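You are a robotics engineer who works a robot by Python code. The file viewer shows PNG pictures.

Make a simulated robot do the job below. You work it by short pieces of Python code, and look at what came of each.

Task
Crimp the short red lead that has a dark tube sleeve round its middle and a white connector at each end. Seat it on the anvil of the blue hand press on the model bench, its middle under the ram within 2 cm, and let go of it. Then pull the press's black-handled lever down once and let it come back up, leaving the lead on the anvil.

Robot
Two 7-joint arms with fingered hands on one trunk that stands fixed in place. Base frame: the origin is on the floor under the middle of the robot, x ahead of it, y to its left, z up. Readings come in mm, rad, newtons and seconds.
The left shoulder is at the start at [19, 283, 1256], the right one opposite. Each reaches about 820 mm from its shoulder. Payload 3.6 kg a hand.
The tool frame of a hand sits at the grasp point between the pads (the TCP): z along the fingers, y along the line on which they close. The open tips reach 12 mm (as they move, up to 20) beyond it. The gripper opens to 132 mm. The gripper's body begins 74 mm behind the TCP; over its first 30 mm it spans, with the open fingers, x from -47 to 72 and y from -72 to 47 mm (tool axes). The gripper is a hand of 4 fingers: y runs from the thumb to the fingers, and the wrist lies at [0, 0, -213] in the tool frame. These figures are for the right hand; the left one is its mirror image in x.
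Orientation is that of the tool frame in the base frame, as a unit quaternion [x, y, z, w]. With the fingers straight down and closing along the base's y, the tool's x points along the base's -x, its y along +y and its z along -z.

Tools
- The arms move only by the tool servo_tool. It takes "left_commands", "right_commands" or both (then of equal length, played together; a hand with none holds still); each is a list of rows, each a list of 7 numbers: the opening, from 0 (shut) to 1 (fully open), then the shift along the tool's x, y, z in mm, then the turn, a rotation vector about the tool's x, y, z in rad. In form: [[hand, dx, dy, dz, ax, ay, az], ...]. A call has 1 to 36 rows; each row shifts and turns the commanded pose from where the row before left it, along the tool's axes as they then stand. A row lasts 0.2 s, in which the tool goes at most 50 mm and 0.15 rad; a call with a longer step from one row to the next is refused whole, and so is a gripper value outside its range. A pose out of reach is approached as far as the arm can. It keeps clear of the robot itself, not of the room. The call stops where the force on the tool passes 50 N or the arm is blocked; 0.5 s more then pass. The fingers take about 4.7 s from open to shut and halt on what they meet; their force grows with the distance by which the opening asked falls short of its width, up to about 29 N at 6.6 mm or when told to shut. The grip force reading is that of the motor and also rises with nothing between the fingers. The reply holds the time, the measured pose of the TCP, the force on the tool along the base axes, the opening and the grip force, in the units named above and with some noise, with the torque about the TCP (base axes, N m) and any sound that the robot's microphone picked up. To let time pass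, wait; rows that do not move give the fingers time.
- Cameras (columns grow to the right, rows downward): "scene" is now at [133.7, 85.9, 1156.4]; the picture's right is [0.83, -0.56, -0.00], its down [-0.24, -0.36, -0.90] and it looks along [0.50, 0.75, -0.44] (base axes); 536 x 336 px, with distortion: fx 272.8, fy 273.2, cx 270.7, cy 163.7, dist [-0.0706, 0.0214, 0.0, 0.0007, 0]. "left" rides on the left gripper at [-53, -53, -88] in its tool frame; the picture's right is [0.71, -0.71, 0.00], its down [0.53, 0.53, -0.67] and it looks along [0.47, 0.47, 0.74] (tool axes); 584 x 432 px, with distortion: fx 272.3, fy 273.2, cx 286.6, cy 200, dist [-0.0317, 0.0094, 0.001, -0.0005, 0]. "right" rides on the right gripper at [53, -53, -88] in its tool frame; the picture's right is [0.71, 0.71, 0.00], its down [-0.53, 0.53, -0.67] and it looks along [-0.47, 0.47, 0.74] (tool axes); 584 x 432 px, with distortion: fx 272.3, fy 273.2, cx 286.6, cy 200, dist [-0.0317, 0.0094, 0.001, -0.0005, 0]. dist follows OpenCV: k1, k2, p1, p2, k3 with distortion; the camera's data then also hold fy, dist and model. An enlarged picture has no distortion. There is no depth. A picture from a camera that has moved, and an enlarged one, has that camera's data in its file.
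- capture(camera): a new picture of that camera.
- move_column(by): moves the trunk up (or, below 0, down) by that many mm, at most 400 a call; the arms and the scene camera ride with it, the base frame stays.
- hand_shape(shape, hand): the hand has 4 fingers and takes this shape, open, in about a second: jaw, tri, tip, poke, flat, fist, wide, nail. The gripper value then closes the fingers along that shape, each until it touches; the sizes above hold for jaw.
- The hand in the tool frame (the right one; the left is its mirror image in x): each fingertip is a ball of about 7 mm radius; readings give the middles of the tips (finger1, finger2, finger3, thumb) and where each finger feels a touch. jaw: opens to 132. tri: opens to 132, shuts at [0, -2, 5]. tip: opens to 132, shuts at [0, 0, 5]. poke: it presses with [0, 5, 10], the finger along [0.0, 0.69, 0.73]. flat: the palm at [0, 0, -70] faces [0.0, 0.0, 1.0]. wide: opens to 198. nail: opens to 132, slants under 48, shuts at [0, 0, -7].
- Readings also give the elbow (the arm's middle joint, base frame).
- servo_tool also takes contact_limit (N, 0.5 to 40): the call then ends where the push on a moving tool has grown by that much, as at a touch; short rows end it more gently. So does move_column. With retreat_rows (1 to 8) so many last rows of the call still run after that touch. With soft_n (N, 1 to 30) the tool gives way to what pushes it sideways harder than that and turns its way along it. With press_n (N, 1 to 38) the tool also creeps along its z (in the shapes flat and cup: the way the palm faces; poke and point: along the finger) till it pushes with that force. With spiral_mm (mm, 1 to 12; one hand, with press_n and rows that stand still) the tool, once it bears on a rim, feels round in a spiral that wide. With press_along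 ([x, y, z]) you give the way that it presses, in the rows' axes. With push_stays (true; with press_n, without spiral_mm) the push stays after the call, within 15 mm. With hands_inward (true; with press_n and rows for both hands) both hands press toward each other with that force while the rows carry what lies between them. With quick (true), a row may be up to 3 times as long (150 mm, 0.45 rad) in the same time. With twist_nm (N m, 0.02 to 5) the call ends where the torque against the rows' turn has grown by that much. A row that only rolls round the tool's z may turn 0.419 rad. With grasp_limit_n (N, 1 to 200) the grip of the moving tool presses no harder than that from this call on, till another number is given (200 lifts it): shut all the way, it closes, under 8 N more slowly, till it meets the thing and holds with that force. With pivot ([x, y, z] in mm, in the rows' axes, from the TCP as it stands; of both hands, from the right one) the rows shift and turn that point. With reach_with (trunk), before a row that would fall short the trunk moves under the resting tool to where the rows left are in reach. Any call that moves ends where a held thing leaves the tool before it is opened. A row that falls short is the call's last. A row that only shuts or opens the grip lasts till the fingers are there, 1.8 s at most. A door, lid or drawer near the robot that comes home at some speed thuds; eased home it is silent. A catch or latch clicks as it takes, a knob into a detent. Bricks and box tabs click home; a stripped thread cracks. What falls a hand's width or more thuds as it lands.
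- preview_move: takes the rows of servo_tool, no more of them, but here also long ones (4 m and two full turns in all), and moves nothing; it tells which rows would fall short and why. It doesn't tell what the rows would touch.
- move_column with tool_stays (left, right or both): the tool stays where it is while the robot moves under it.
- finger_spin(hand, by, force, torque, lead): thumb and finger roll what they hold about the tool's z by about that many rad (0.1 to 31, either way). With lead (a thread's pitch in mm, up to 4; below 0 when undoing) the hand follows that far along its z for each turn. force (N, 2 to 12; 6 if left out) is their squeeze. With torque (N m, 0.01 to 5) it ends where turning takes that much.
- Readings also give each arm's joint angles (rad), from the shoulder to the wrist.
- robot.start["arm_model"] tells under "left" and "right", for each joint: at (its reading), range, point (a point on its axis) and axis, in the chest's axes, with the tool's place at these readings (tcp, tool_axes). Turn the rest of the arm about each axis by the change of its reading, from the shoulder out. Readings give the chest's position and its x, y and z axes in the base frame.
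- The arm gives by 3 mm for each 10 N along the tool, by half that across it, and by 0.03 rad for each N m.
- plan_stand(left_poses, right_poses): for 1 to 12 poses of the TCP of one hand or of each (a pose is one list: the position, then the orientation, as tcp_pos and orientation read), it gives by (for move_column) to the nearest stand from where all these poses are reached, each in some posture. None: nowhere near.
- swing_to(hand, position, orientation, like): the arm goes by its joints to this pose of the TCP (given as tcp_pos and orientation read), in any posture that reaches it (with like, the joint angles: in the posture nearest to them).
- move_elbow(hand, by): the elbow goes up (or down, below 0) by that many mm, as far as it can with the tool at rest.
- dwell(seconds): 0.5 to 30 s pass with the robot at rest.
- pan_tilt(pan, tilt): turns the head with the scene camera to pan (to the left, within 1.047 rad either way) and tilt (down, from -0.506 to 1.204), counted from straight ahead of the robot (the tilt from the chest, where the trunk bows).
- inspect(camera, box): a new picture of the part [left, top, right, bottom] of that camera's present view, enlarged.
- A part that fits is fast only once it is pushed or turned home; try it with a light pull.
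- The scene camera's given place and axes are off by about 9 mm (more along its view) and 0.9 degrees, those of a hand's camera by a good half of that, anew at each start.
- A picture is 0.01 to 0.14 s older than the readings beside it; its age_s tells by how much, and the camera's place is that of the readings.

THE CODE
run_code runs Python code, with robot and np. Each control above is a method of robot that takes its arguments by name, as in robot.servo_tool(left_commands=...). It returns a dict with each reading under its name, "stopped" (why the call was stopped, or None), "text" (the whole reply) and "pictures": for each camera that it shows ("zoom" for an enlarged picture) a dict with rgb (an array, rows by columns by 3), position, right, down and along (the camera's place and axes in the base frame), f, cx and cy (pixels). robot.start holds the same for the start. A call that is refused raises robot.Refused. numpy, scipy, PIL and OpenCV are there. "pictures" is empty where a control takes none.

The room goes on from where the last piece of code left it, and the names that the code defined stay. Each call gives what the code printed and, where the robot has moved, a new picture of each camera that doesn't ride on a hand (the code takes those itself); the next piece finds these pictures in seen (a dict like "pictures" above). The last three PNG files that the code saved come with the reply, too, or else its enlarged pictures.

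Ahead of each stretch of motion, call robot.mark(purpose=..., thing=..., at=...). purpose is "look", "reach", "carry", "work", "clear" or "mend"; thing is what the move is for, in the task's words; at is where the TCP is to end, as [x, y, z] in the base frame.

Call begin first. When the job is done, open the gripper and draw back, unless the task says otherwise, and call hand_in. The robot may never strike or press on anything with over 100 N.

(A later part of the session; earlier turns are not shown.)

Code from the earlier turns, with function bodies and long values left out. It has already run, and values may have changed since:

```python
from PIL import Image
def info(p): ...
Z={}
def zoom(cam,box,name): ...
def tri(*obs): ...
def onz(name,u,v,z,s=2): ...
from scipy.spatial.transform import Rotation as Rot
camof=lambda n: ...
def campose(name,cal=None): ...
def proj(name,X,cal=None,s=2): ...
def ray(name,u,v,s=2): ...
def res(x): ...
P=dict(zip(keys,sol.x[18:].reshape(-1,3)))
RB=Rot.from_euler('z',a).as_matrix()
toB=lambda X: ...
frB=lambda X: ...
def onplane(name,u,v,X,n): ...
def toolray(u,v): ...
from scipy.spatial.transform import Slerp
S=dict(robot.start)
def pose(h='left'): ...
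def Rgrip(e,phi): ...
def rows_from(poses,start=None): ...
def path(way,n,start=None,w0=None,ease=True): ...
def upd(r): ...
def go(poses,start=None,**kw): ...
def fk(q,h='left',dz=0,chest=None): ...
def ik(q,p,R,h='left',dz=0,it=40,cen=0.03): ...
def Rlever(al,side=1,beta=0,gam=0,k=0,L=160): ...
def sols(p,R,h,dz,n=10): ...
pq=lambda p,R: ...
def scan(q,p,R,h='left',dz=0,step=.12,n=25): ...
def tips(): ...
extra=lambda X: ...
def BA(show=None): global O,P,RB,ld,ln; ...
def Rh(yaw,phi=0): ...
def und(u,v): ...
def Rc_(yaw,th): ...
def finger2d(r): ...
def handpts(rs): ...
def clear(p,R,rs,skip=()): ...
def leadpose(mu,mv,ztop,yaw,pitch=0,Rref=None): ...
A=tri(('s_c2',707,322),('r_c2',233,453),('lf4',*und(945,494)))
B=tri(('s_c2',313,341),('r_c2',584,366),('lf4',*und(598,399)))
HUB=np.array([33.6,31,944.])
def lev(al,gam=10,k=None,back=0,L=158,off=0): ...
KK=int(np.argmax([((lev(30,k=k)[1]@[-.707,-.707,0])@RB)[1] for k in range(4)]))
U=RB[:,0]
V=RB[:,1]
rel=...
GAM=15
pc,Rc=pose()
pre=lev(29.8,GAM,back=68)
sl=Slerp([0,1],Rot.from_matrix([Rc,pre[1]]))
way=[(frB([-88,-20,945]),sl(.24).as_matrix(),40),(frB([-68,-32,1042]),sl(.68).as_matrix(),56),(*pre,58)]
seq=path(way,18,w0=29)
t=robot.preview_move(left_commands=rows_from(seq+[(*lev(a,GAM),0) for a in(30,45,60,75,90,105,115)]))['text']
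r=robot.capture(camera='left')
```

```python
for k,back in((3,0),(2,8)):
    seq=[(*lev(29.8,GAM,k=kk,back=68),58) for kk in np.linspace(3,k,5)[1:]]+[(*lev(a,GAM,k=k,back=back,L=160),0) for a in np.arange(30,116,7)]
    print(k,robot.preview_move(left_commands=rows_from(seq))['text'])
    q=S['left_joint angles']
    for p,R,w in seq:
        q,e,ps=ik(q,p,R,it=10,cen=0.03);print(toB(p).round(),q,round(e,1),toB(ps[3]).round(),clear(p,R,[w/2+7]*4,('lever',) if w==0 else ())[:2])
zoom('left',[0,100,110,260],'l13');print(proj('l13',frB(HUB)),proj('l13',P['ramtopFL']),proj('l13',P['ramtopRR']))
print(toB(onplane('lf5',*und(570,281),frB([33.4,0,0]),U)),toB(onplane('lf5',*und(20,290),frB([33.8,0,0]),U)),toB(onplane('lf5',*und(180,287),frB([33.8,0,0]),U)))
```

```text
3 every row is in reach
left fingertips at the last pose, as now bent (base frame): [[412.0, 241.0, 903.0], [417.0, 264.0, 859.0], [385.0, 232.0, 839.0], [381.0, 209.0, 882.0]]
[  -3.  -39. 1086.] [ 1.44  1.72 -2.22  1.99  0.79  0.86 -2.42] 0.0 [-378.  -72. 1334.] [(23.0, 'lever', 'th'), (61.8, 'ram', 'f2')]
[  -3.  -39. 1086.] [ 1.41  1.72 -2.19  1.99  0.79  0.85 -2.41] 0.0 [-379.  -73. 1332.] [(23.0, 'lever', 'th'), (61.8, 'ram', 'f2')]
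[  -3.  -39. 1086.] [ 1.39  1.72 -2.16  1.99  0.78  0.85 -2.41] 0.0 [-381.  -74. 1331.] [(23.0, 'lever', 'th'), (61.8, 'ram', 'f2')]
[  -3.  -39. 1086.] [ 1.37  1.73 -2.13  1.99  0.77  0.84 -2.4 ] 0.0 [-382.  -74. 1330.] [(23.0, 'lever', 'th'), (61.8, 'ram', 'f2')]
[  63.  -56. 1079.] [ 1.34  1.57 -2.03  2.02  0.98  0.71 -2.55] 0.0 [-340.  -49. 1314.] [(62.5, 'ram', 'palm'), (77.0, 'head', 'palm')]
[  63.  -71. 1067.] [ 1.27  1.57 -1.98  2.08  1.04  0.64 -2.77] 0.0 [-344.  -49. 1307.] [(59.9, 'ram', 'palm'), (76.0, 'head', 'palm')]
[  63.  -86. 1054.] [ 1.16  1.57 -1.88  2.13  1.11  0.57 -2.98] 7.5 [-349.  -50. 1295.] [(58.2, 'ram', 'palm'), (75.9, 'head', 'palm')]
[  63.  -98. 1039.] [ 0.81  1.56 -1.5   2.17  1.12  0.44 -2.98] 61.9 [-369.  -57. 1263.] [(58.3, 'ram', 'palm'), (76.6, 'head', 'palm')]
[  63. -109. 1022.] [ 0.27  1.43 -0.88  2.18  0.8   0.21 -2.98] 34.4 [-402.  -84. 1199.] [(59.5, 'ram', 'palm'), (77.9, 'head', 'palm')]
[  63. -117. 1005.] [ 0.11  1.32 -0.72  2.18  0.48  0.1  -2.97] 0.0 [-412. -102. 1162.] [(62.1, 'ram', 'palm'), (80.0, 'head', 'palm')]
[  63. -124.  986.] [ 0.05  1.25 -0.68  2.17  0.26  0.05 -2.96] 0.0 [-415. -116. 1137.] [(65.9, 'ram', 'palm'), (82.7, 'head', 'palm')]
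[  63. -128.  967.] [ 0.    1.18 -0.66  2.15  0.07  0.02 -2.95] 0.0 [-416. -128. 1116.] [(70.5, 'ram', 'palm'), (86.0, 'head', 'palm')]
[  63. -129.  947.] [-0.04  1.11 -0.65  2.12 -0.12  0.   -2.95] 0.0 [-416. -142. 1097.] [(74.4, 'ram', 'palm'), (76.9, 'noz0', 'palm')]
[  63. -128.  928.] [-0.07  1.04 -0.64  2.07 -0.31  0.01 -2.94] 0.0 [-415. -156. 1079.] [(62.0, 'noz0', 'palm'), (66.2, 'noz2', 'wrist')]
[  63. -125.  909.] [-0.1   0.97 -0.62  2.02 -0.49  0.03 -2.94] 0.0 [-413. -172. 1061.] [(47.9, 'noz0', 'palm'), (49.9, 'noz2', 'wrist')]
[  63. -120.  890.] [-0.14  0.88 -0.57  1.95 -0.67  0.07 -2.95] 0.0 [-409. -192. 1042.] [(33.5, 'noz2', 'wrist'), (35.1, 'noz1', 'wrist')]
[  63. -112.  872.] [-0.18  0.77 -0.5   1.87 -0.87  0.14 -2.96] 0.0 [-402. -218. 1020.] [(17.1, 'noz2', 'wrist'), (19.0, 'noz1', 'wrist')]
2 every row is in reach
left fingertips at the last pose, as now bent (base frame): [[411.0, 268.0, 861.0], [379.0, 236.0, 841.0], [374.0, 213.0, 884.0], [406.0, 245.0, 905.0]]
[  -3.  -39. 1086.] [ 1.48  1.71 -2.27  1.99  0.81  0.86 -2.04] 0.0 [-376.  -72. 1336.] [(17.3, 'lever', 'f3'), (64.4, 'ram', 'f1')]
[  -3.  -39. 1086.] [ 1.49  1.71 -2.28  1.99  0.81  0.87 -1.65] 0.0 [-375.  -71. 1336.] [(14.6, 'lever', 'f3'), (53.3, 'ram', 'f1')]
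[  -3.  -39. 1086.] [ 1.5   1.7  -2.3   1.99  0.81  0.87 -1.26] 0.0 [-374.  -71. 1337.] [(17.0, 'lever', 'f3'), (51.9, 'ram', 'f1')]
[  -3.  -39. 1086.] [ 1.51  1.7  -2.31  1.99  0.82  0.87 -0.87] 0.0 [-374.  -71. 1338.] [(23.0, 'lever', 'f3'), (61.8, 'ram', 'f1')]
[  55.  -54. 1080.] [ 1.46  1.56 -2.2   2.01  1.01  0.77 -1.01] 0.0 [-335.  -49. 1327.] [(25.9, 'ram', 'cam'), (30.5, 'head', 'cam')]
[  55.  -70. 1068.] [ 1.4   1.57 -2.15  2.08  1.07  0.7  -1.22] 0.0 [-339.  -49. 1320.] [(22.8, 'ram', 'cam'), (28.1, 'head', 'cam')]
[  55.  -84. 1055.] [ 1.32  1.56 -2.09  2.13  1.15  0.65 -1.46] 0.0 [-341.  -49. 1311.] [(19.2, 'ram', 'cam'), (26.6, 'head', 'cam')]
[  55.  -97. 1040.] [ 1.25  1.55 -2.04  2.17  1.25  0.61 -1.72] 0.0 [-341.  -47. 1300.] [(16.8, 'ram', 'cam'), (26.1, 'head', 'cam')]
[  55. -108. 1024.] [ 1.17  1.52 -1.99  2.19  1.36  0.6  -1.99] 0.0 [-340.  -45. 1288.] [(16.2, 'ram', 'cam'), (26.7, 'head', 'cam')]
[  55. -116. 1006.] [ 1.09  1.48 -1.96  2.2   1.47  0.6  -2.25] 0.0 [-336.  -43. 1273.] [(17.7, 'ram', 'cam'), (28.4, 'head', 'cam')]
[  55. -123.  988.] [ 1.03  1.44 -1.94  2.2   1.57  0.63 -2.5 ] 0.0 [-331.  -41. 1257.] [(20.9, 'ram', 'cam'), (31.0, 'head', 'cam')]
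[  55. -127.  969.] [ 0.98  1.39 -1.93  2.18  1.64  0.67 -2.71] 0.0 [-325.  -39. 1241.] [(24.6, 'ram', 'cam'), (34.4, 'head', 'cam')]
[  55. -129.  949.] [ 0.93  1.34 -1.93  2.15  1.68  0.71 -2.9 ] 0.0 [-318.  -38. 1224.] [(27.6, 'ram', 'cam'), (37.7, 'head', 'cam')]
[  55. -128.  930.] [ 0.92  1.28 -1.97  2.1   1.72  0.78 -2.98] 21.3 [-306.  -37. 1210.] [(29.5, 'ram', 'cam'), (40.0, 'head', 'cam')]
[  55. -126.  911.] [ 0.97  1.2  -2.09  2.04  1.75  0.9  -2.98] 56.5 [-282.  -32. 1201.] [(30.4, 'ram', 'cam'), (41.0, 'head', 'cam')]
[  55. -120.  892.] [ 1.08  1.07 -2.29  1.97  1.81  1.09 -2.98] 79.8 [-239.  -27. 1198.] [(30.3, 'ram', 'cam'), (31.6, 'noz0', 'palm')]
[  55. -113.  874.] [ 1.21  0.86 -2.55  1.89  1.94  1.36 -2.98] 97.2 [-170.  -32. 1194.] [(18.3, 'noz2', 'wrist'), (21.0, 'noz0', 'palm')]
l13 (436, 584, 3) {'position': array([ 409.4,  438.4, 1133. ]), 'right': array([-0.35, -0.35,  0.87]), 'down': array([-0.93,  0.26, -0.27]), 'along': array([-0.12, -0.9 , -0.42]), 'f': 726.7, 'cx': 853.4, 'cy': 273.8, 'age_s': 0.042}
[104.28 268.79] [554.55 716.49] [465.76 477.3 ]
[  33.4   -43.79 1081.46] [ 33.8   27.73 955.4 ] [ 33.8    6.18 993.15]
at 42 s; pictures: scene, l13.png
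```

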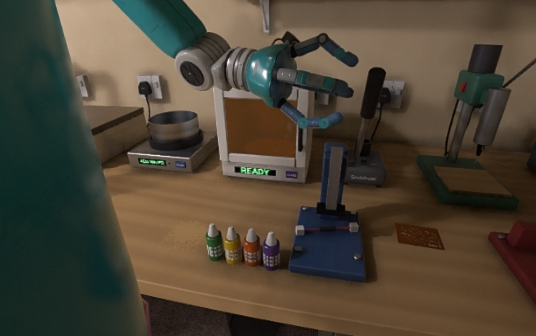

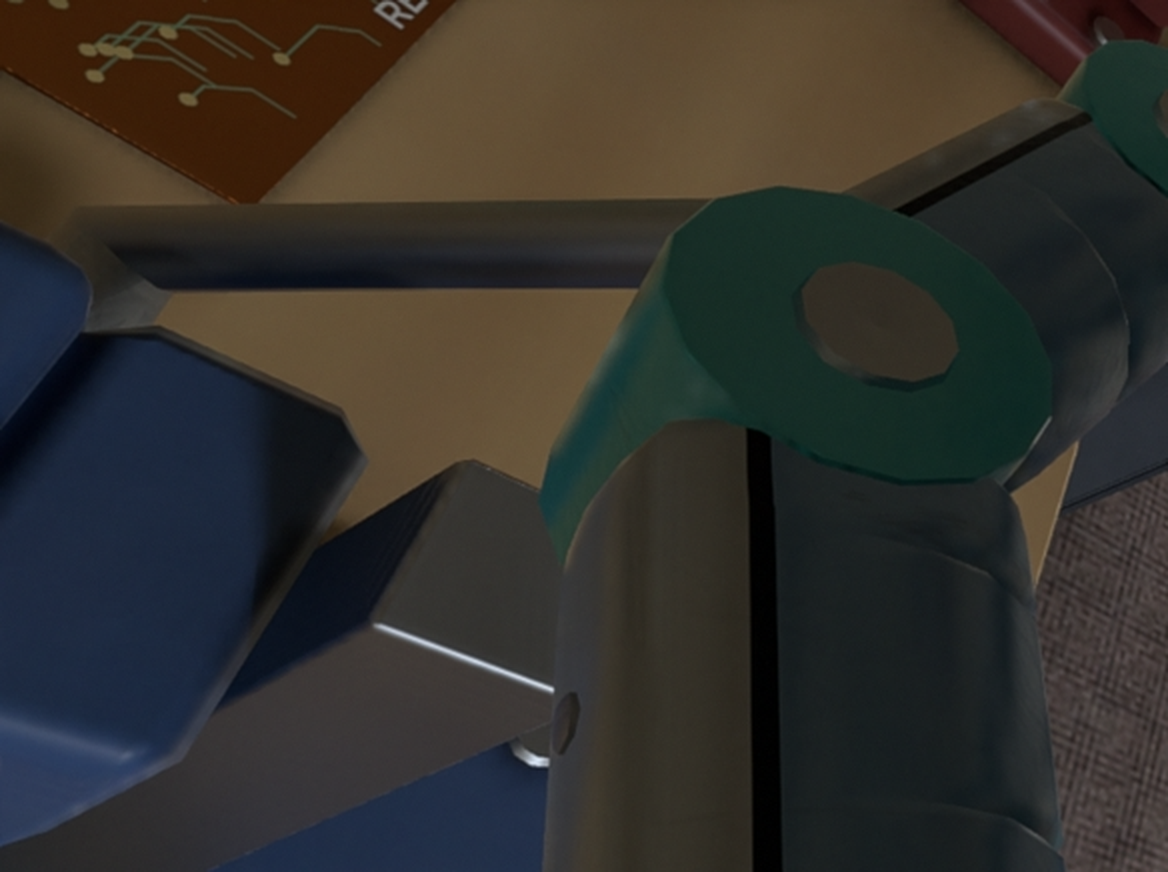

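```python
h=tri(('s_lever',505,545),('r_press',418,604),('l13',88,248));print(toB(h[0]),h[1])
HUB=np.array([34.2,33,943.8])
KK=2
def lv(al,back=8,k=2,lag=0,off=0):
    p,R0=Rlever(al+off,gam=GAM,k=k,L=158);R=Rlever(al-lag,gam=GAM,k=k)[1];return p+R[:,2]*(30-back),R
pc,Rc=pose()
seq=path([(*lv(29.6,62,2.5),56),(*lv(29.6,52,2.08),52),(*lv(29.6,40),50),(*lv(29.6,8),44)],19,w0=57)+[(*lv(29.6),10)]
print(max(np.linalg.norm(x[4:]) for x in rows_from(seq)))
for p,R,w in seq:print(toB(p).round(),round(w),clear(p,R,[w/2+7]*4)[:2])
robot.mark(purpose='reach',thing="press's black-handled lever",at=[float(x) for x in seq[-1][0]])
r=go(seq,grasp_limit_n=200)
r=robot.capture(camera='left');Z['lf6']=r['pictures']['left'];Image.fromarray(r['pictures']['left']['rgb']).resize((1168,864),Image.LANCZOS).save('left.png')
zoom('scene',[280,40,420,190],'s_v2');
```

```text
[ 33.99  32.23 943.95] [0.51 1.11 1.  ]
0.12929203268255365
[  -3.  -42. 1085.] 57 [(19.9, 'lever', 'f1'), (64.0, 'ram', 'f2')]
[  -2.  -42. 1085.] 57 [(19.1, 'lever', 'f1'), (65.8, 'ram', 'f2')]
[  -2.  -41. 1085.] 57 [(18.0, 'lever', 'f1'), (68.4, 'ram', 'f2')]
[  -1.  -41. 1085.] 57 [(16.6, 'lever', 'f1'), (69.1, 'ram', 'f1')]
[  -0.  -40. 1085.] 57 [(14.9, 'lever', 'f1'), (65.3, 'ram', 'f1')]
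[   1.  -39. 1085.] 56 [(12.8, 'lever', 'f3'), (61.4, 'ram', 'f1')]
[   2.  -39. 1085.] 56 [(10.6, 'lever', 'f3'), (57.6, 'ram', 'f1')]
[   3.  -38. 1085.] 56 [(9.1, 'lever', 'f3'), (54.2, 'ram', 'f1')]
[   4.  -38. 1085.] 56 [(8.4, 'lever', 'f3'), (51.4, 'ram', 'f1')]
[   5.  -38. 1085.] 55 [(7.6, 'lever', 'f1'), (49.6, 'ram', 'f1')]
[   6.  -38. 1085.] 54 [(7.2, 'lever', 'f1'), (49.1, 'ram', 'f1')]
[   8.  -39. 1085.] 53 [(7.1, 'lever', 'f1'), (49.8, 'ram', 'f1')]
[  10.  -39. 1084.] 53 [(7.0, 'lever', 'f1'), (51.5, 'ram', 'f1')]
[  13.  -40. 1084.] 52 [(6.7, 'lever', 'f1'), (53.8, 'ram', 'f1')]
[  21.  -42. 1083.] 51 [(3.8, 'lever', 'f1'), (51.4, 'head', 'cam')]
[  31.  -44. 1082.] 49 [(2.1, 'lever', 'f2'), (43.2, 'head', 'cam')]
[  41.  -47. 1080.] 46 [(4.8, 'lever', 'f2'), (35.1, 'ram', 'cam')]
[  50.  -49. 1079.] 45 [(8.2, 'lever', 'f2'), (28.3, 'ram', 'cam')]
[  55.  -50. 1078.] 44 [(9.1, 'lever', 'f2'), (24.1, 'ram', 'cam')]
[  55.  -50. 1078.] 10 [(0.9, 'lever', 'f2'), (24.1, 'ram', 'cam')]
t: 47.9
left_tcp_pos: [433.9, 288.2, 1078.6]
left_orientation: [0.703, -0.27, 0.525, 0.396]
left_wrist_force: [-0.1, -0.4, -0.4]
left_moment: [0.03, -0.02, -0.02]
left_gripper_width: 9.2
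left_grasp_force: 0.0
left_shape: jaw
left_fingertips: [[-12.0, 1.1, 4.8], [-0.2, 10.7, 5.2], [10.6, 0.4, 4.5], [-1.4, -10.4, 5.4]]
left_joint angles: [1.363, 1.587, -2.059, 2.005, 0.941, 0.723, -0.939]
left_elbow: [147.4, 565.8, 1314.3]
left joints allow a turn about the tool's z of: [2.269, -4.014]
trunk travel left (down, up): [-528.0, 147.0]
chest position: [2.3, -0.8, 1250.9]
chest axes: [[1.0, 0.0, -0.007], [0.0, 1.0, -0.0001], [0.007, 0.0001, 1.0]]
head pan, tilt: [0.979, 0.45]
TCP press axes [  54.13  -48.3  1078.6 ]
s_v2 (332, 536, 3) {'position': array([ 133.8,   85.9, 1153.3]), 'right': array([ 0.83, -0.56, -0.  ]), 'down': array([-0.24, -0.36, -0.9 ]), 'along': array([ 0.5 ,  0.75, -0.44]), 'f': 586.6, 'cx': 92.4, 'cy': 274.0, 'age_s': 0.041}
at 48 s; pictures: scene, left.png, s_v2.png
```

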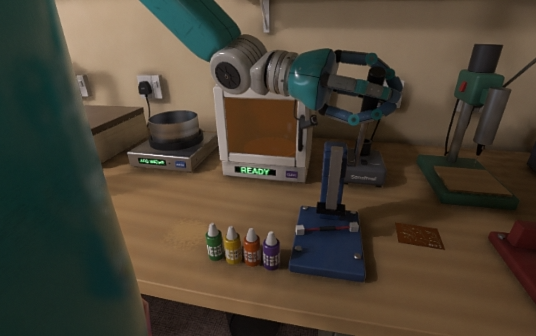

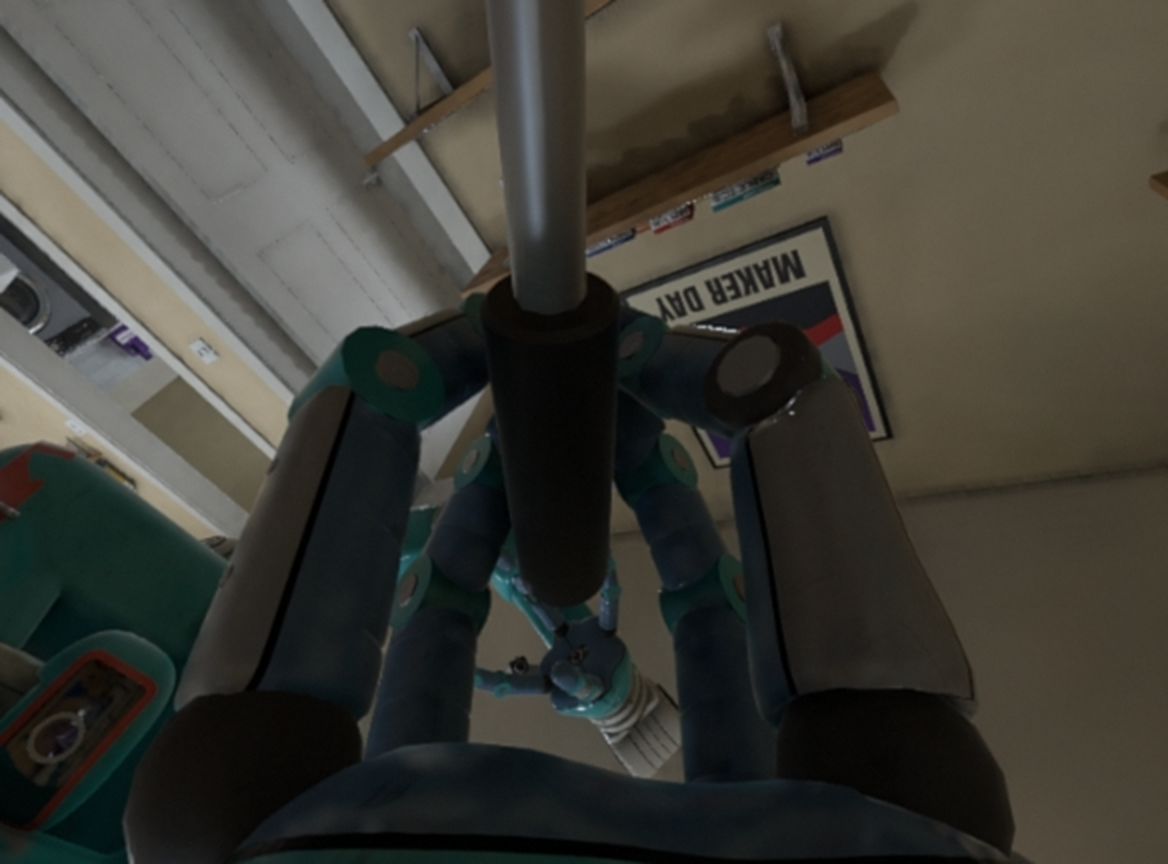

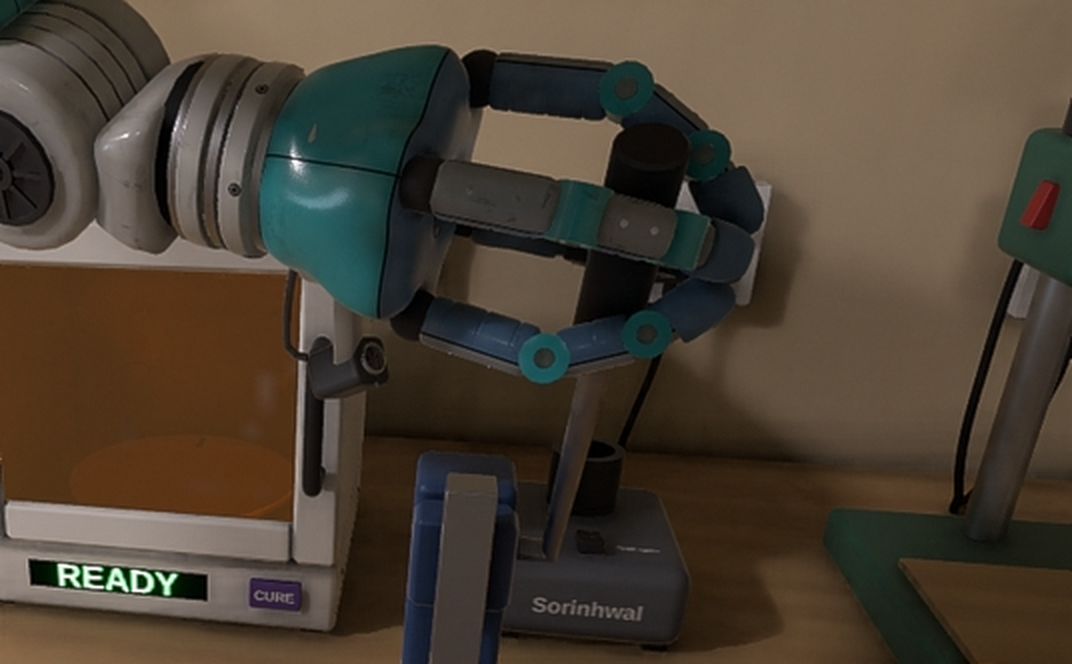

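```python
HUB=np.array([34,32,944.])
robot.mark(purpose='work',thing="press's black-handled lever",at=[float(x) for x in lv(95)[0]])
seq=[(*lv(a),10) for a in(31,33,36,40,44,48,52,56,59.5,62)]
r=go(seq)
zoom('scene',[270,100,430,290],'s_v3')
zoom('right',[305,70,425,210],'r_v3')
r=robot.capture(camera='left');Z['lf7']=r['pictures']['left'];Image.fromarray(r['pictures']['left']['rgb']).resize((1168,864),Image.LANCZOS).save('left.png')
```

```text
t: 50.4
left_tcp_pos: [392.4, 241.6, 1014.6]
left_orientation: [0.649, -0.436, 0.594, 0.191]
left_wrist_force: [2.5, -0.5, 3.0]
left_moment: [0.07, 0.07, -0.05]
left_gripper_width: 11.2
left_grasp_force: 0.1
left_shape: jaw
left_fingertips: [[-12.5, 0.3, 4.4], [-0.2, 10.7, 5.2], [12.0, -0.6, 4.7], [0.2, -11.4, 5.3]]
left_touch: [-, -, [29.5, 5.3, -23.9], [-2.8, -23.2, -18.3]]
left_joint angles: [1.091, 1.508, -1.922, 2.199, 1.422, 0.581, -2.133]
left_elbow: [158.0, 571.3, 1277.0]
left joints allow a turn about the tool's z of: [0.873, -5.061]
trunk travel left (down, up): [-528.0, 147.0]
chest position: [2.5, -0.8, 1250.8]
chest axes: [[1.0, 0.0, -0.0072], [0.0, 1.0, -0.0001], [0.0072, 0.0001, 1.0]]
head pan, tilt: [0.979, 0.45]
TCP press axes [  57.52 -110.61 1014.6 ]
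s_v3 (332, 536, 3) {'position': array([ 134. ,   86. , 1153.1]), 'right': array([ 0.83, -0.56, -0.  ]), 'down': array([-0.24, -0.36, -0.9 ]), 'along': array([ 0.5 ,  0.75, -0.44]), 'f': 462.5, 'cx': 129.0, 'cy': 110.4, 'age_s': 0.042}
r_v3 (436, 584, 3) {'position': array([ 297.8,   -5.7, 1422.2]), 'right': array([-0.71,  0.71,  0.  ]), 'down': array([0.53, 0.53, 0.67]), 'along': array([ 0.47,  0.47, -0.74]), 'f': 838.5, 'cx': 47.2, 'cy': 405.5, 'age_s': 0.046}
at 50 s; pictures: scene, s_v3.png, r_v3.png, left.png
```

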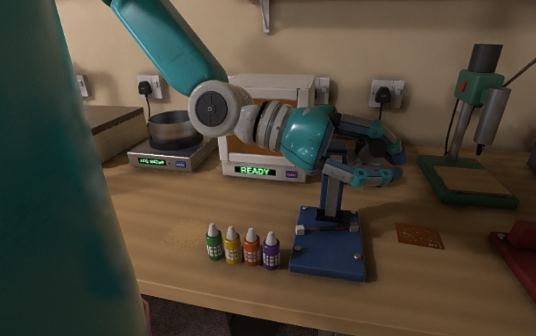

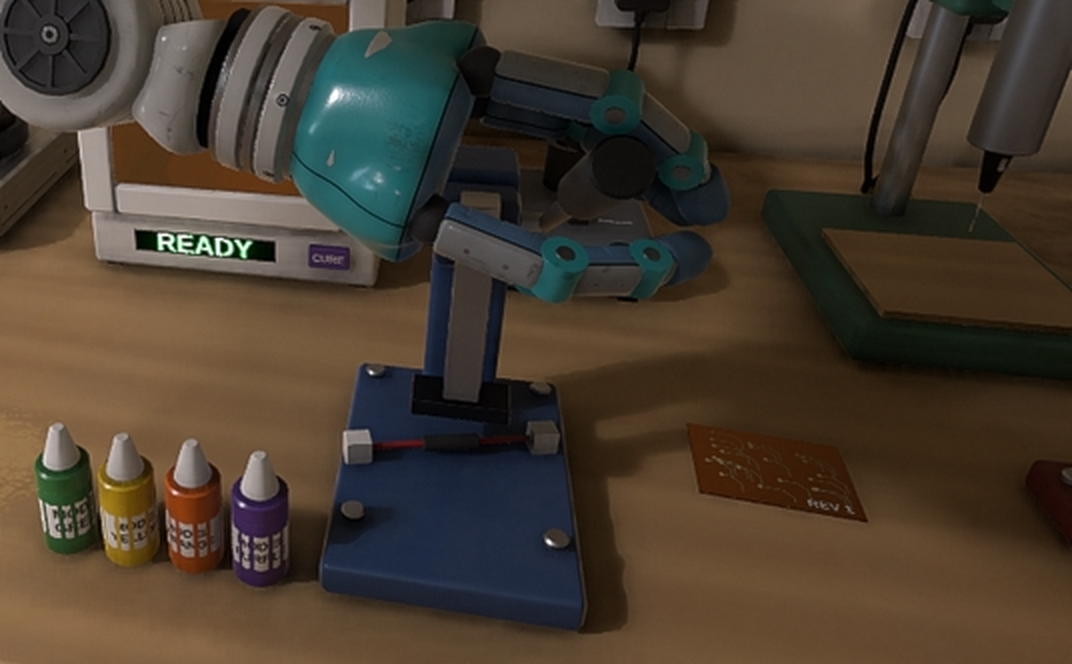

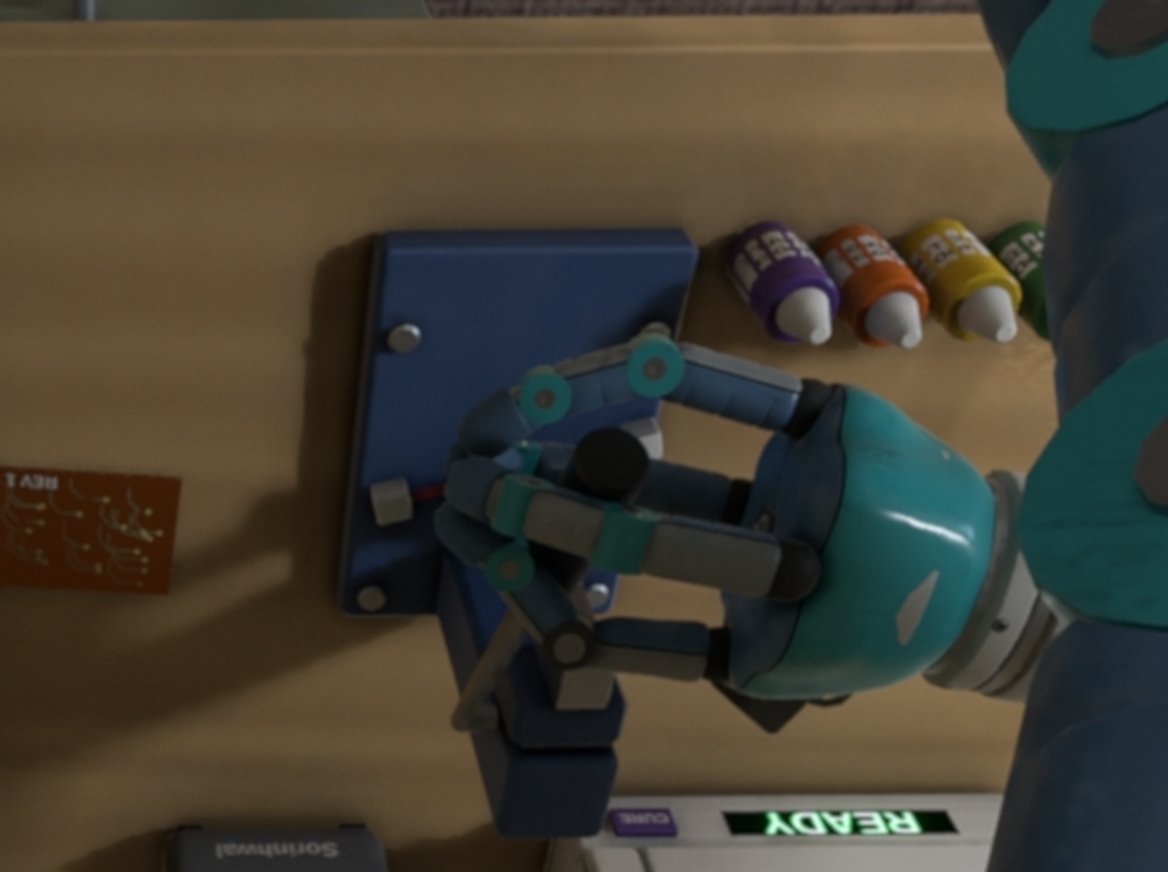

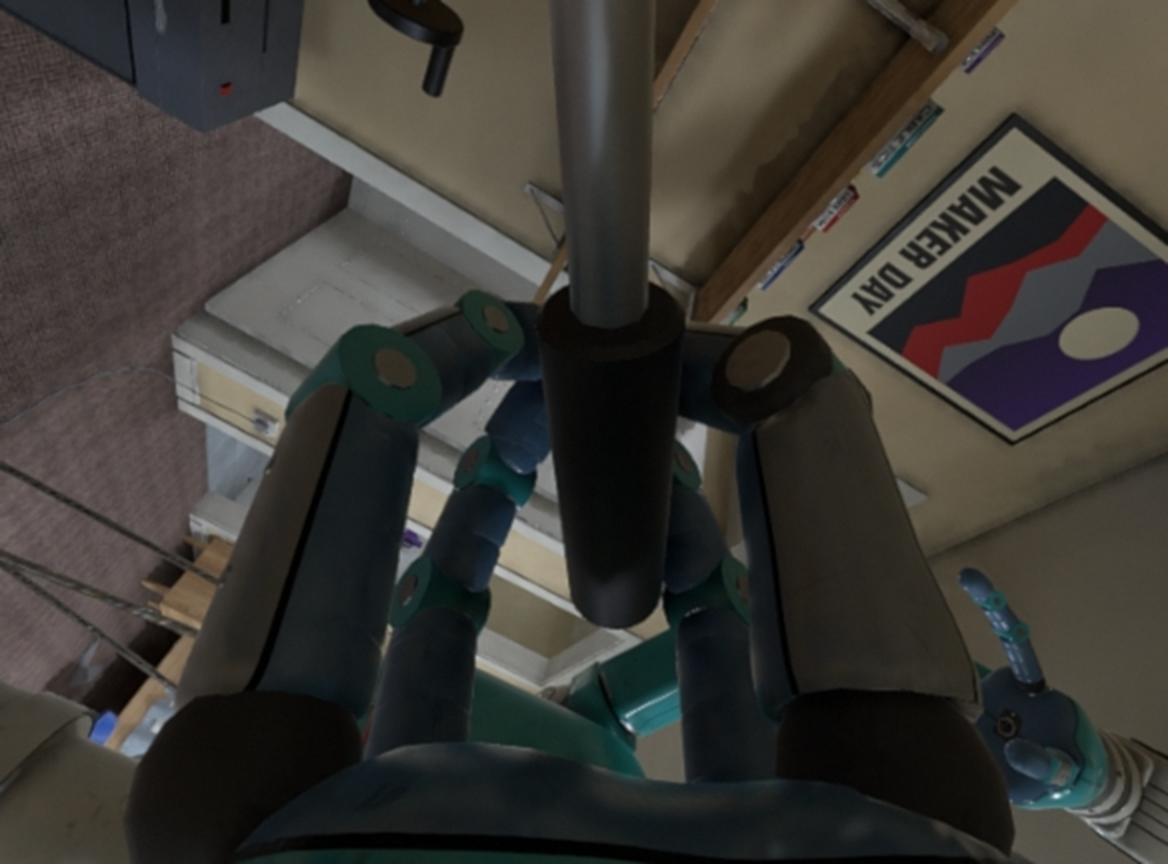

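```python
ht=toB(tri(('s_v3',623,166),('r_v3',610,459))[0]);print(ht,np.degrees(np.arctan2(HUB[1]-ht[1],ht[2]-HUB[2])),np.linalg.norm(ht-HUB))
zoom('scene',[290,195,380,251],'s_d1')
print(toB(onplane('s_v3',510,423,P['dieFRtop'],V)),toB(onplane('s_c3',640,263,P['dieFRtop'],V)))
```

```text
[  33.92 -132.53 1042.51] 59.08857436766714 191.76581584960144
s_d1 (332, 536, 3) {'position': array([ 134. ,   86. , 1153.1]), 'right': array([ 0.83, -0.56, -0.  ]), 'down': array([-0.24, -0.36, -0.9 ]), 'along': array([ 0.5 ,  0.75, -0.44]), 'f': 1578.2, 'cx': -109.6, 'cy': -181.3, 'age_s': 0.042}
[ 24.87 -10.71 852.55] [ 24.77 -10.71 866.93]
at 50 s; pictures: s_d1.png
```

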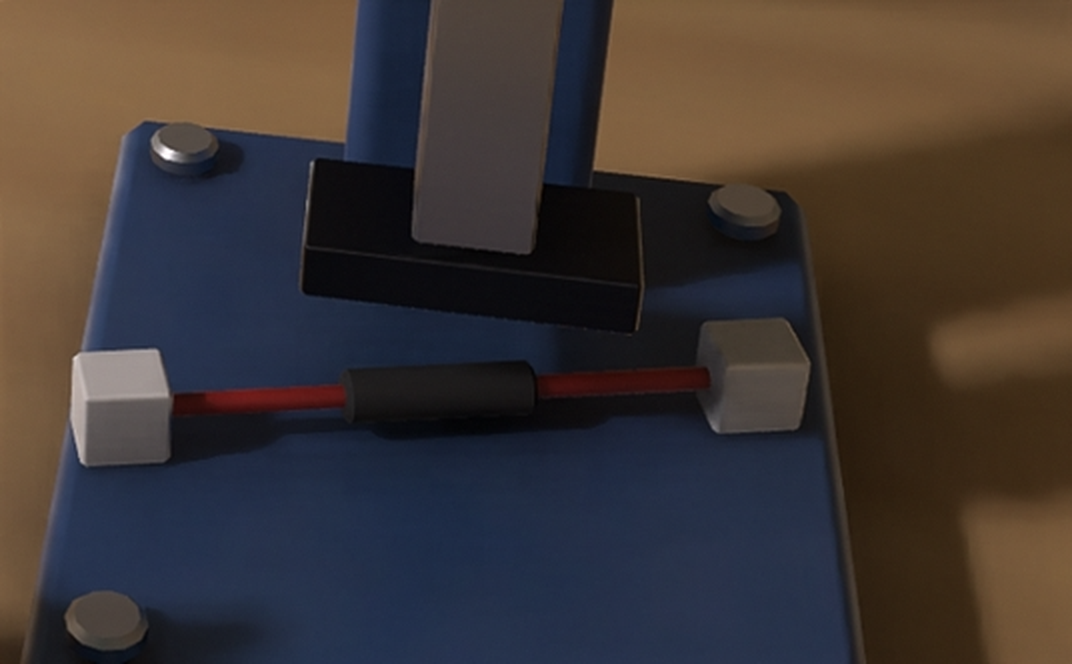

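```python
def lw(al,front=14,lagmax=5):
    if al<=62:return lv(al)
    s=min((al-62)/38,1.)
    z0=lv(62)[1][:,2]@RB;z1=np.array([1,-np.tan(np.radians(front)),-np.tan(np.radians(15))]);z1/=np.linalg.norm(z1)
    z=z0*(1-s)+z1*s;z/=np.linalg.norm(z)
    av=lambda a:np.array([0,-np.sin(np.radians(a)),np.cos(np.radians(a))])
    a=av(al-lagmax*s);e=-(a-z*(a@z));e/=np.linalg.norm(e);m=np.cross(e,z)
    x=-(e+m)/2**.5;y=(-e+m)/2**.5
    return frB(HUB+158*av(al)+22*z),RB@np.array([x,y,np.cross(x,y)]).T
for fr in(7,14):
    q=S['left_joint angles'];print(fr)
    for a in np.arange(66,115,6):
        p,R=lw(a,fr);q,e,ps=ik(q,p,R,it=10,cen=0.03);print(a,toB(p).round(),q,round(e,1),toB(ps[3]).round(),clear(p,R,[12]*4,('lever',))[:3])
    print(robot.preview_move(left_commands=rows_from([(*lw(a,fr),10) for a in np.arange(66,115,4)]))['text'])
```

```text
7
66 [  55. -115. 1003.] [ 1.05  1.48 -1.91  2.19  1.43  0.59 -2.22] 0.0 [-338.  -43. 1268.] [(14.1, 'ram', 'cam'), (24.4, 'head', 'cam'), (52.1, 'col', 'cam')]
72 [  55. -121.  988.] [ 1.01  1.45 -1.9   2.17  1.44  0.6  -2.35] 0.0 [-334.  -41. 1255.] [(15.1, 'ram', 'cam'), (24.9, 'head', 'cam'), (53.8, 'col', 'cam')]
78 [  55. -125.  972.] [ 0.97  1.41 -1.89  2.14  1.45  0.62 -2.47] 0.0 [-329.  -40. 1242.] [(16.0, 'ram', 'cam'), (26.2, 'head', 'cam'), (55.7, 'col', 'cam')]
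84 [  55. -128.  955.] [ 0.93  1.37 -1.88  2.1   1.45  0.63 -2.57] 0.0 [-325.  -40. 1229.] [(16.1, 'ram', 'cam'), (27.2, 'head', 'cam'), (56.8, 'col', 'cam')]
90 [  55. -129.  939.] [ 0.89  1.33 -1.87  2.06  1.43  0.64 -2.66] 0.0 [-320.  -40. 1216.] [(15.4, 'ram', 'cam'), (27.1, 'head', 'cam'), (56.8, 'col', 'cam')]
96 [  55. -128.  922.] [ 0.85  1.3  -1.86  2.01  1.41  0.65 -2.74] 0.0 [-317.  -41. 1204.] [(13.7, 'ram', 'cam'), (25.9, 'head', 'cam'), (48.2, 'noz0', 'palm')]
102 [  55. -125.  905.] [ 0.82  1.26 -1.85  1.95  1.38  0.66 -2.81] 0.0 [-313.  -42. 1192.] [(11.1, 'ram', 'cam'), (23.7, 'head', 'cam'), (34.5, 'noz2', 'wrist')]
108 [  55. -121.  890.] [ 0.79  1.23 -1.83  1.88  1.34  0.68 -2.87] 0.0 [-309.  -44. 1180.] [(7.6, 'ram', 'cam'), (18.0, 'noz2', 'wrist'), (20.7, 'head', 'cam')]
114 [  55. -115.  874.] [ 0.76  1.19 -1.81  1.81  1.29  0.69 -2.92] 0.0 [-306.  -46. 1168.] [(1.9, 'noz2', 'wrist'), (3.5, 'ram', 'cam'), (7.2, 'noz1', 'wrist')]
every row is in reach
left fingertips at the last pose, as now bent (base frame): [[396.0, 245.0, 866.0], [383.0, 236.0, 862.0], [381.0, 230.0, 877.0], [395.0, 239.0, 882.0]]
14
66 [  55. -115. 1003.] [ 1.06  1.48 -1.92  2.18  1.39  0.59 -2.19] 0.0 [-338.  -43. 1268.] [(12.9, 'ram', 'cam'), (23.4, 'head', 'cam'), (51.2, 'col', 'cam')]
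72 [  55. -122.  988.] [ 1.02  1.45 -1.91  2.15  1.37  0.6  -2.28] 0.0 [-332.  -41. 1257.] [(12.1, 'ram', 'cam'), (22.4, 'head', 'cam'), (51.6, 'col', 'cam')]
78 [  55. -126.  972.] [ 0.99  1.41 -1.91  2.11  1.34  0.61 -2.35] 0.0 [-327.  -39. 1245.] [(11.3, 'ram', 'cam'), (22.7, 'head', 'cam'), (52.4, 'col', 'cam')]
84 [  55. -129.  955.] [ 0.95  1.37 -1.9   2.06  1.29  0.62 -2.41] 0.0 [-321.  -38. 1233.] [(9.9, 'ram', 'cam'), (22.6, 'head', 'cam'), (52.5, 'col', 'cam')]
90 [  55. -131.  939.] [ 0.92  1.33 -1.89  2.01  1.24  0.63 -2.46] 0.0 [-316.  -38. 1221.] [(7.8, 'ram', 'cam'), (21.7, 'head', 'cam'), (51.7, 'col', 'cam')]
96 [  55. -130.  922.] [ 0.9   1.29 -1.88  1.95  1.18  0.65 -2.5 ] 0.0 [-311.  -38. 1209.] [(5.0, 'ram', 'cam'), (19.8, 'head', 'cam'), (46.0, 'noz0', 'palm')]
102 [  55. -128.  906.] [ 0.87  1.26 -1.87  1.88  1.13  0.66 -2.55] 0.0 [-306.  -39. 1197.] [(1.8, 'ram', 'cam'), (17.1, 'head', 'cam'), (31.7, 'noz2', 'wrist')]
108 [  55. -123.  890.] [ 0.83  1.22 -1.85  1.81  1.09  0.68 -2.62] 0.0 [-303.  -41. 1184.] [(-1.2, 'ram', 'cam'), (14.2, 'head', 'cam'), (16.1, 'noz2', 'wrist')]
114 [  55. -117.  874.] [ 0.79  1.19 -1.82  1.74  1.04  0.69 -2.69] 0.0 [-300.  -44. 1171.] [(-4.9, 'ram', 'cam'), (1.8, 'noz2', 'wrist'), (5.2, 'noz1', 'wrist')]
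every row is in reach
left fingertips at the last pose, as now bent (base frame): [[395.0, 243.0, 866.0], [380.0, 235.0, 862.0], [378.0, 229.0, 877.0], [393.0, 237.0, 882.0]]
at 50 s; pictures: scene
```

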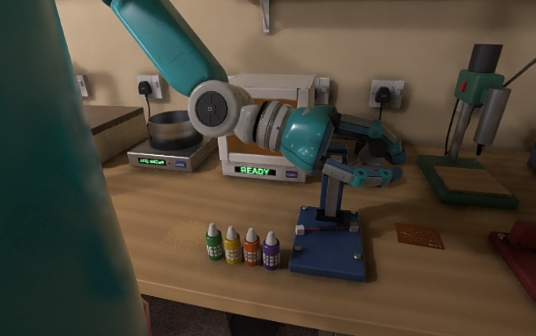

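```python
def lw(al,front=7,lagmax=5):
    if al<=62:return lv(al)
    s=min((al-62)/38,1.)
    z0=lv(62)[1][:,2]@RB;z1=np.array([1,-np.tan(np.radians(front)),-np.tan(np.radians(19))]);z1/=np.linalg.norm(z1)
    z=z0*(1-s)+z1*s;z/=np.linalg.norm(z)
    av=lambda a:np.array([0,-np.sin(np.radians(a)),np.cos(np.radians(a))])
    a=av(al-lagmax*s);e=-(a-z*(a@z));e/=np.linalg.norm(e);m=np.cross(e,z)
    x=-(e+m)/2**.5;y=(-e+m)/2**.5
    return frB(HUB+158*av(al)+22*z),RB@np.array([x,y,np.cross(x,y)]).T
seq=[(*lw(a),10) for a in list(np.arange(65,98,3.2))+list(np.arange(98,113,1.))]
print(len(seq),clear(*seq[-1][:2],[12]*4,('lever',)))
t=robot.preview_move(left_commands=rows_from(seq))['text'];assert t.startswith('every'),t
robot.mark(purpose='work',thing="press's black-handled lever",at=[float(x) for x in lw(104)[0]])
r=go(seq,contact_limit=15)
zoom('scene',[240,150,440,320],'s_v4')
zoom('right',[305,50,425,210],'r_v4')
zoom('scene',[290,195,380,251],'s_d2');
```

```text
26 [(4.1, 'ram', 'cam'), (18.3, 'head', 'cam'), (20.1, 'noz2', 'wrist'), (21.4, 'noz0', 'palm')]
t: 56.0
left_tcp_pos: [381.5, 229.3, 916.8]
left_orientation: [-0.519, 0.624, -0.583, -0.018]
left_wrist_force: [1.8, -3.9, 4.6]
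left_moment: [0.06, 0.17, 0.07]
left_gripper_width: 9.3
left_grasp_force: 0.0
left_shape: jaw
left_fingertips: [[-12.5, 0.3, 4.4], [-0.2, 10.7, 5.2], [12.0, -0.6, 4.7], [0.1, -8.7, 5.4]]
left_touch: [-, -, [29.4, 4.7, -22.2], [-3.9, -25.4, -25.1]]
left_joint angles: [0.92, 1.293, -1.908, 2.025, 1.506, 0.599, -2.864]
left_elbow: [184.7, 551.3, 1212.4]
left joints allow a turn about the tool's z of: [0.175, -5.76]
trunk travel left (down, up): [-529.0, 147.0]
chest position: [2.4, -0.6, 1252.4]
chest axes: [[1.0, 0.0, -0.0067], [0.0, 1.0, 0.0006], [0.0067, -0.0006, 1.0]]
head pan, tilt: [0.979, 0.45]
heard: thud
stopped in row 17 (left hand): the force on the tool changed by as much as was asked; the commanded pose now lies on the row's line, as far along as the tool got
TCP press axes [  58.46 -127.02  916.8 ]
s_v4 (332, 536, 3) {'position': array([ 133.5,   85.2, 1154. ]), 'right': array([ 0.83, -0.56, -0.  ]), 'down': array([-0.24, -0.36, -0.9 ]), 'along': array([ 0.5 ,  0.75, -0.43]), 'f': 512.2, 'cx': 131.9, 'cy': 26.2, 'age_s': 0.034}
r_v4 (436, 584, 3) {'position': array([ 298.4,   -6.5, 1422.6]), 'right': array([-0.71,  0.71,  0.  ]), 'down': array([0.53, 0.53, 0.67]), 'along': array([ 0.47,  0.47, -0.74]), 'f': 732.2, 'cx': 77.9, 'cy': 409.3, 'age_s': 0.038}
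s_d2 (332, 536, 3) {'position': array([ 133.5,   85.2, 1154. ]), 'right': array([ 0.83, -0.56, -0.  ]), 'down': array([-0.24, -0.36, -0.9 ]), 'along': array([ 0.5 ,  0.75, -0.43]), 'f': 1578.2, 'cx': -109.6, 'cy': -181.3, 'age_s': 0.034}
at 56 s; pictures: scene, s_v4.png, r_v4.png, s_d2.png
```

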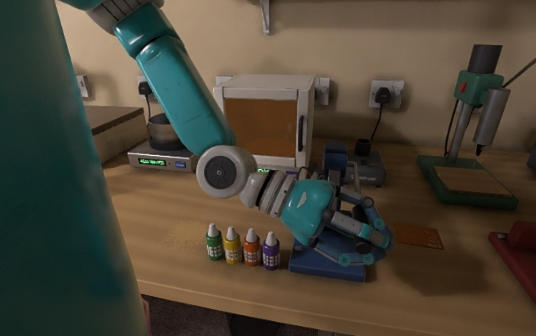

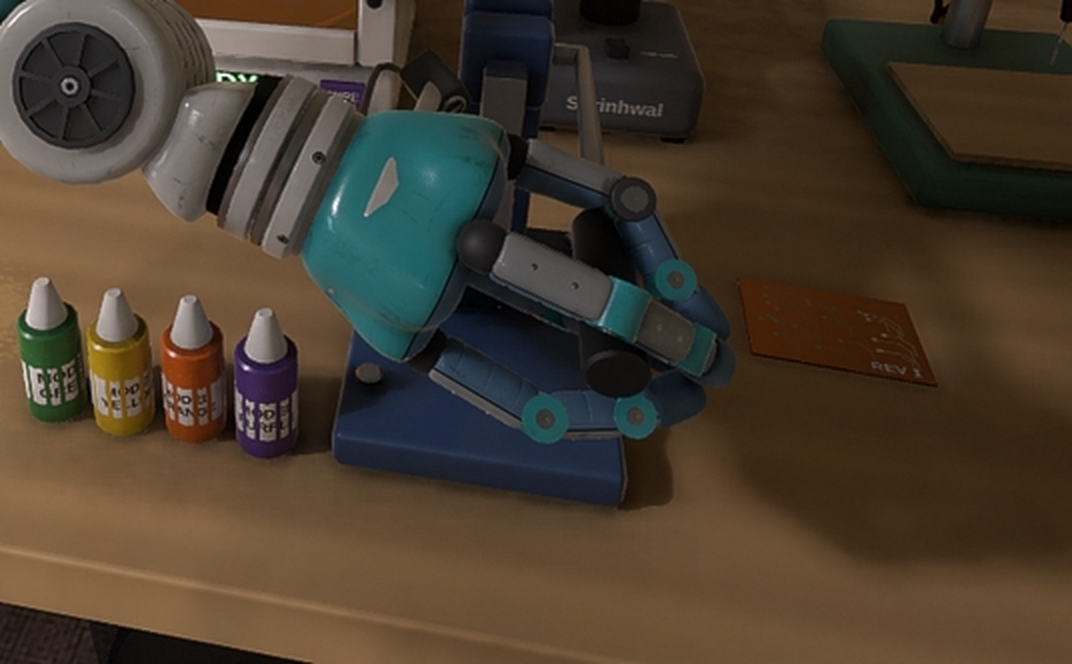

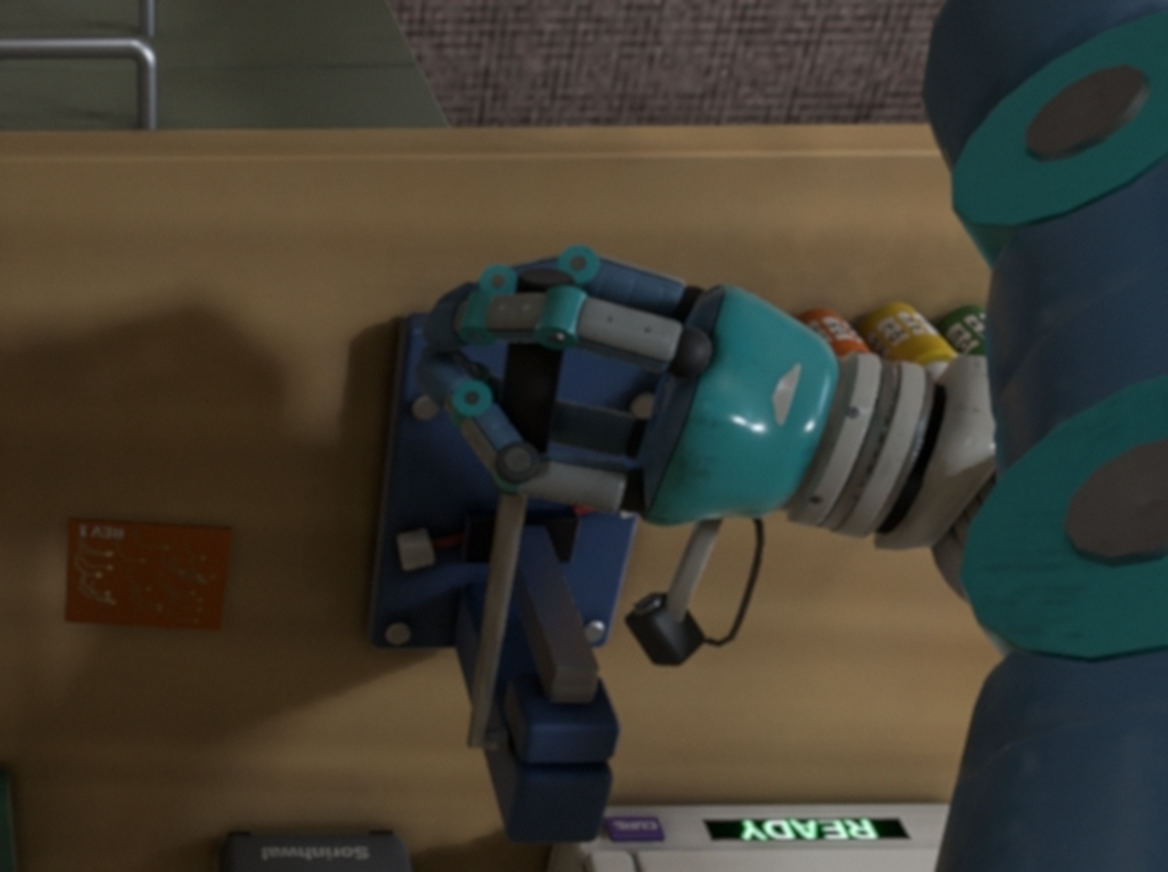

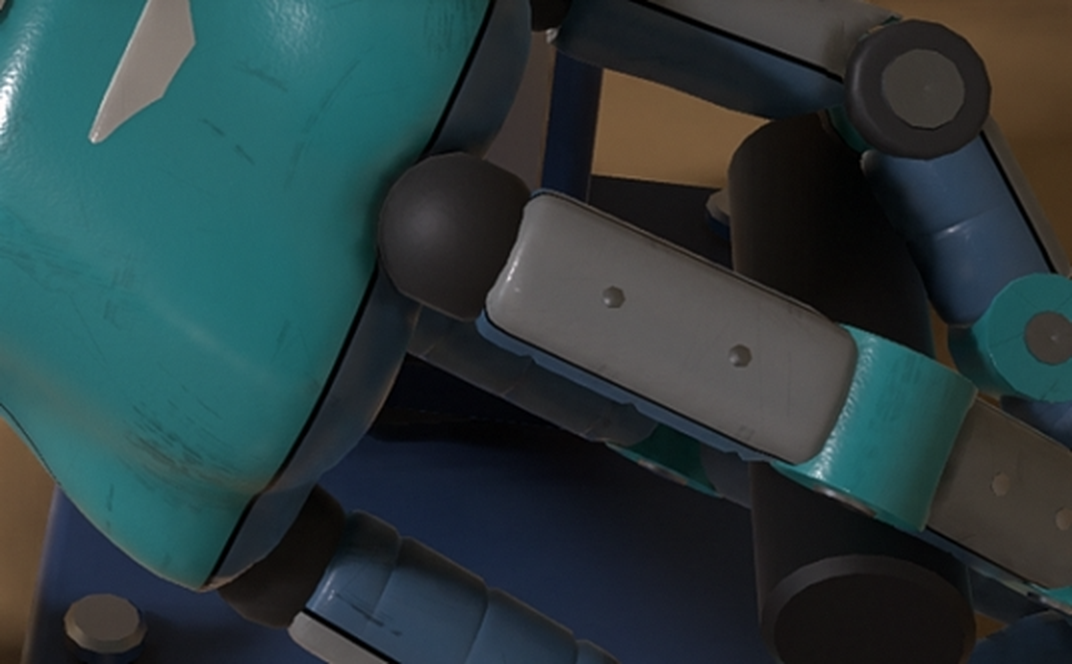

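```python
ht=toB(onplane('s_v4',617,374,frB([34,0,0]),U));print(ht,np.degrees(np.arctan2(HUB[1]-ht[1],ht[2]-HUB[2])),np.linalg.norm(ht-HUB))
for a in(92,94,96,98):print(a,proj('s_v4',frB(HUB+191*np.array([0,-np.sin(np.radians(a)),np.cos(np.radians(a))]))))
zoom('scene',[305,140,375,190],'s_d3')
zoom('right',[325,135,385,180],'r_d3')
zoom('scene',[300,215,356,250],'s_d4')
print(toB(onplane('s_v4',506,78,frB([0,-8.5,0]),V)),toB(onplane('s_v1',470,490,frB([0,-8.5,0]),V)))
```

```text
[  34.   -153.34  929.2 ] 94.56610564274635 185.92532888180153
92 [622.8  366.13]
94 [619.42 382.65]
96 [616.04 398.2 ]
98 [612.68 412.78]
s_d3 (332, 536, 3) {'position': array([ 133.5,   85.2, 1154. ]), 'right': array([ 0.83, -0.56, -0.  ]), 'down': array([-0.24, -0.36, -0.9 ]), 'along': array([ 0.5 ,  0.75, -0.43]), 'f': 1793.5, 'cx': -191.2, 'cy': 157.1, 'age_s': 0.034}
r_d3 (436, 584, 3) {'position': array([ 298.4,   -6.5, 1422.6]), 'right': array([-0.71,  0.71,  0.  ]), 'down': array([0.53, 0.53, 0.67]), 'along': array([ 0.47,  0.47, -0.74]), 'f': 2621.1, 'cx': -370.3, 'cy': 628.3, 'age_s': 0.038}
s_d4 (332, 536, 3) {'position': array([ 133.5,   85.2, 1154. ]), 'right': array([ 0.83, -0.56, -0.  ]), 'down': array([-0.24, -0.36, -0.9 ]), 'along': array([ 0.5 ,  0.75, -0.43]), 'f': 2514.4, 'cx': -265.6, 'cy': -473.4, 'age_s': 0.034}
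[ -0.21  -8.5  951.3 ] [ -0.86  -8.5  986.04]
at 56 s; pictures: s_d3.png, r_d3.png, s_d4.png
```

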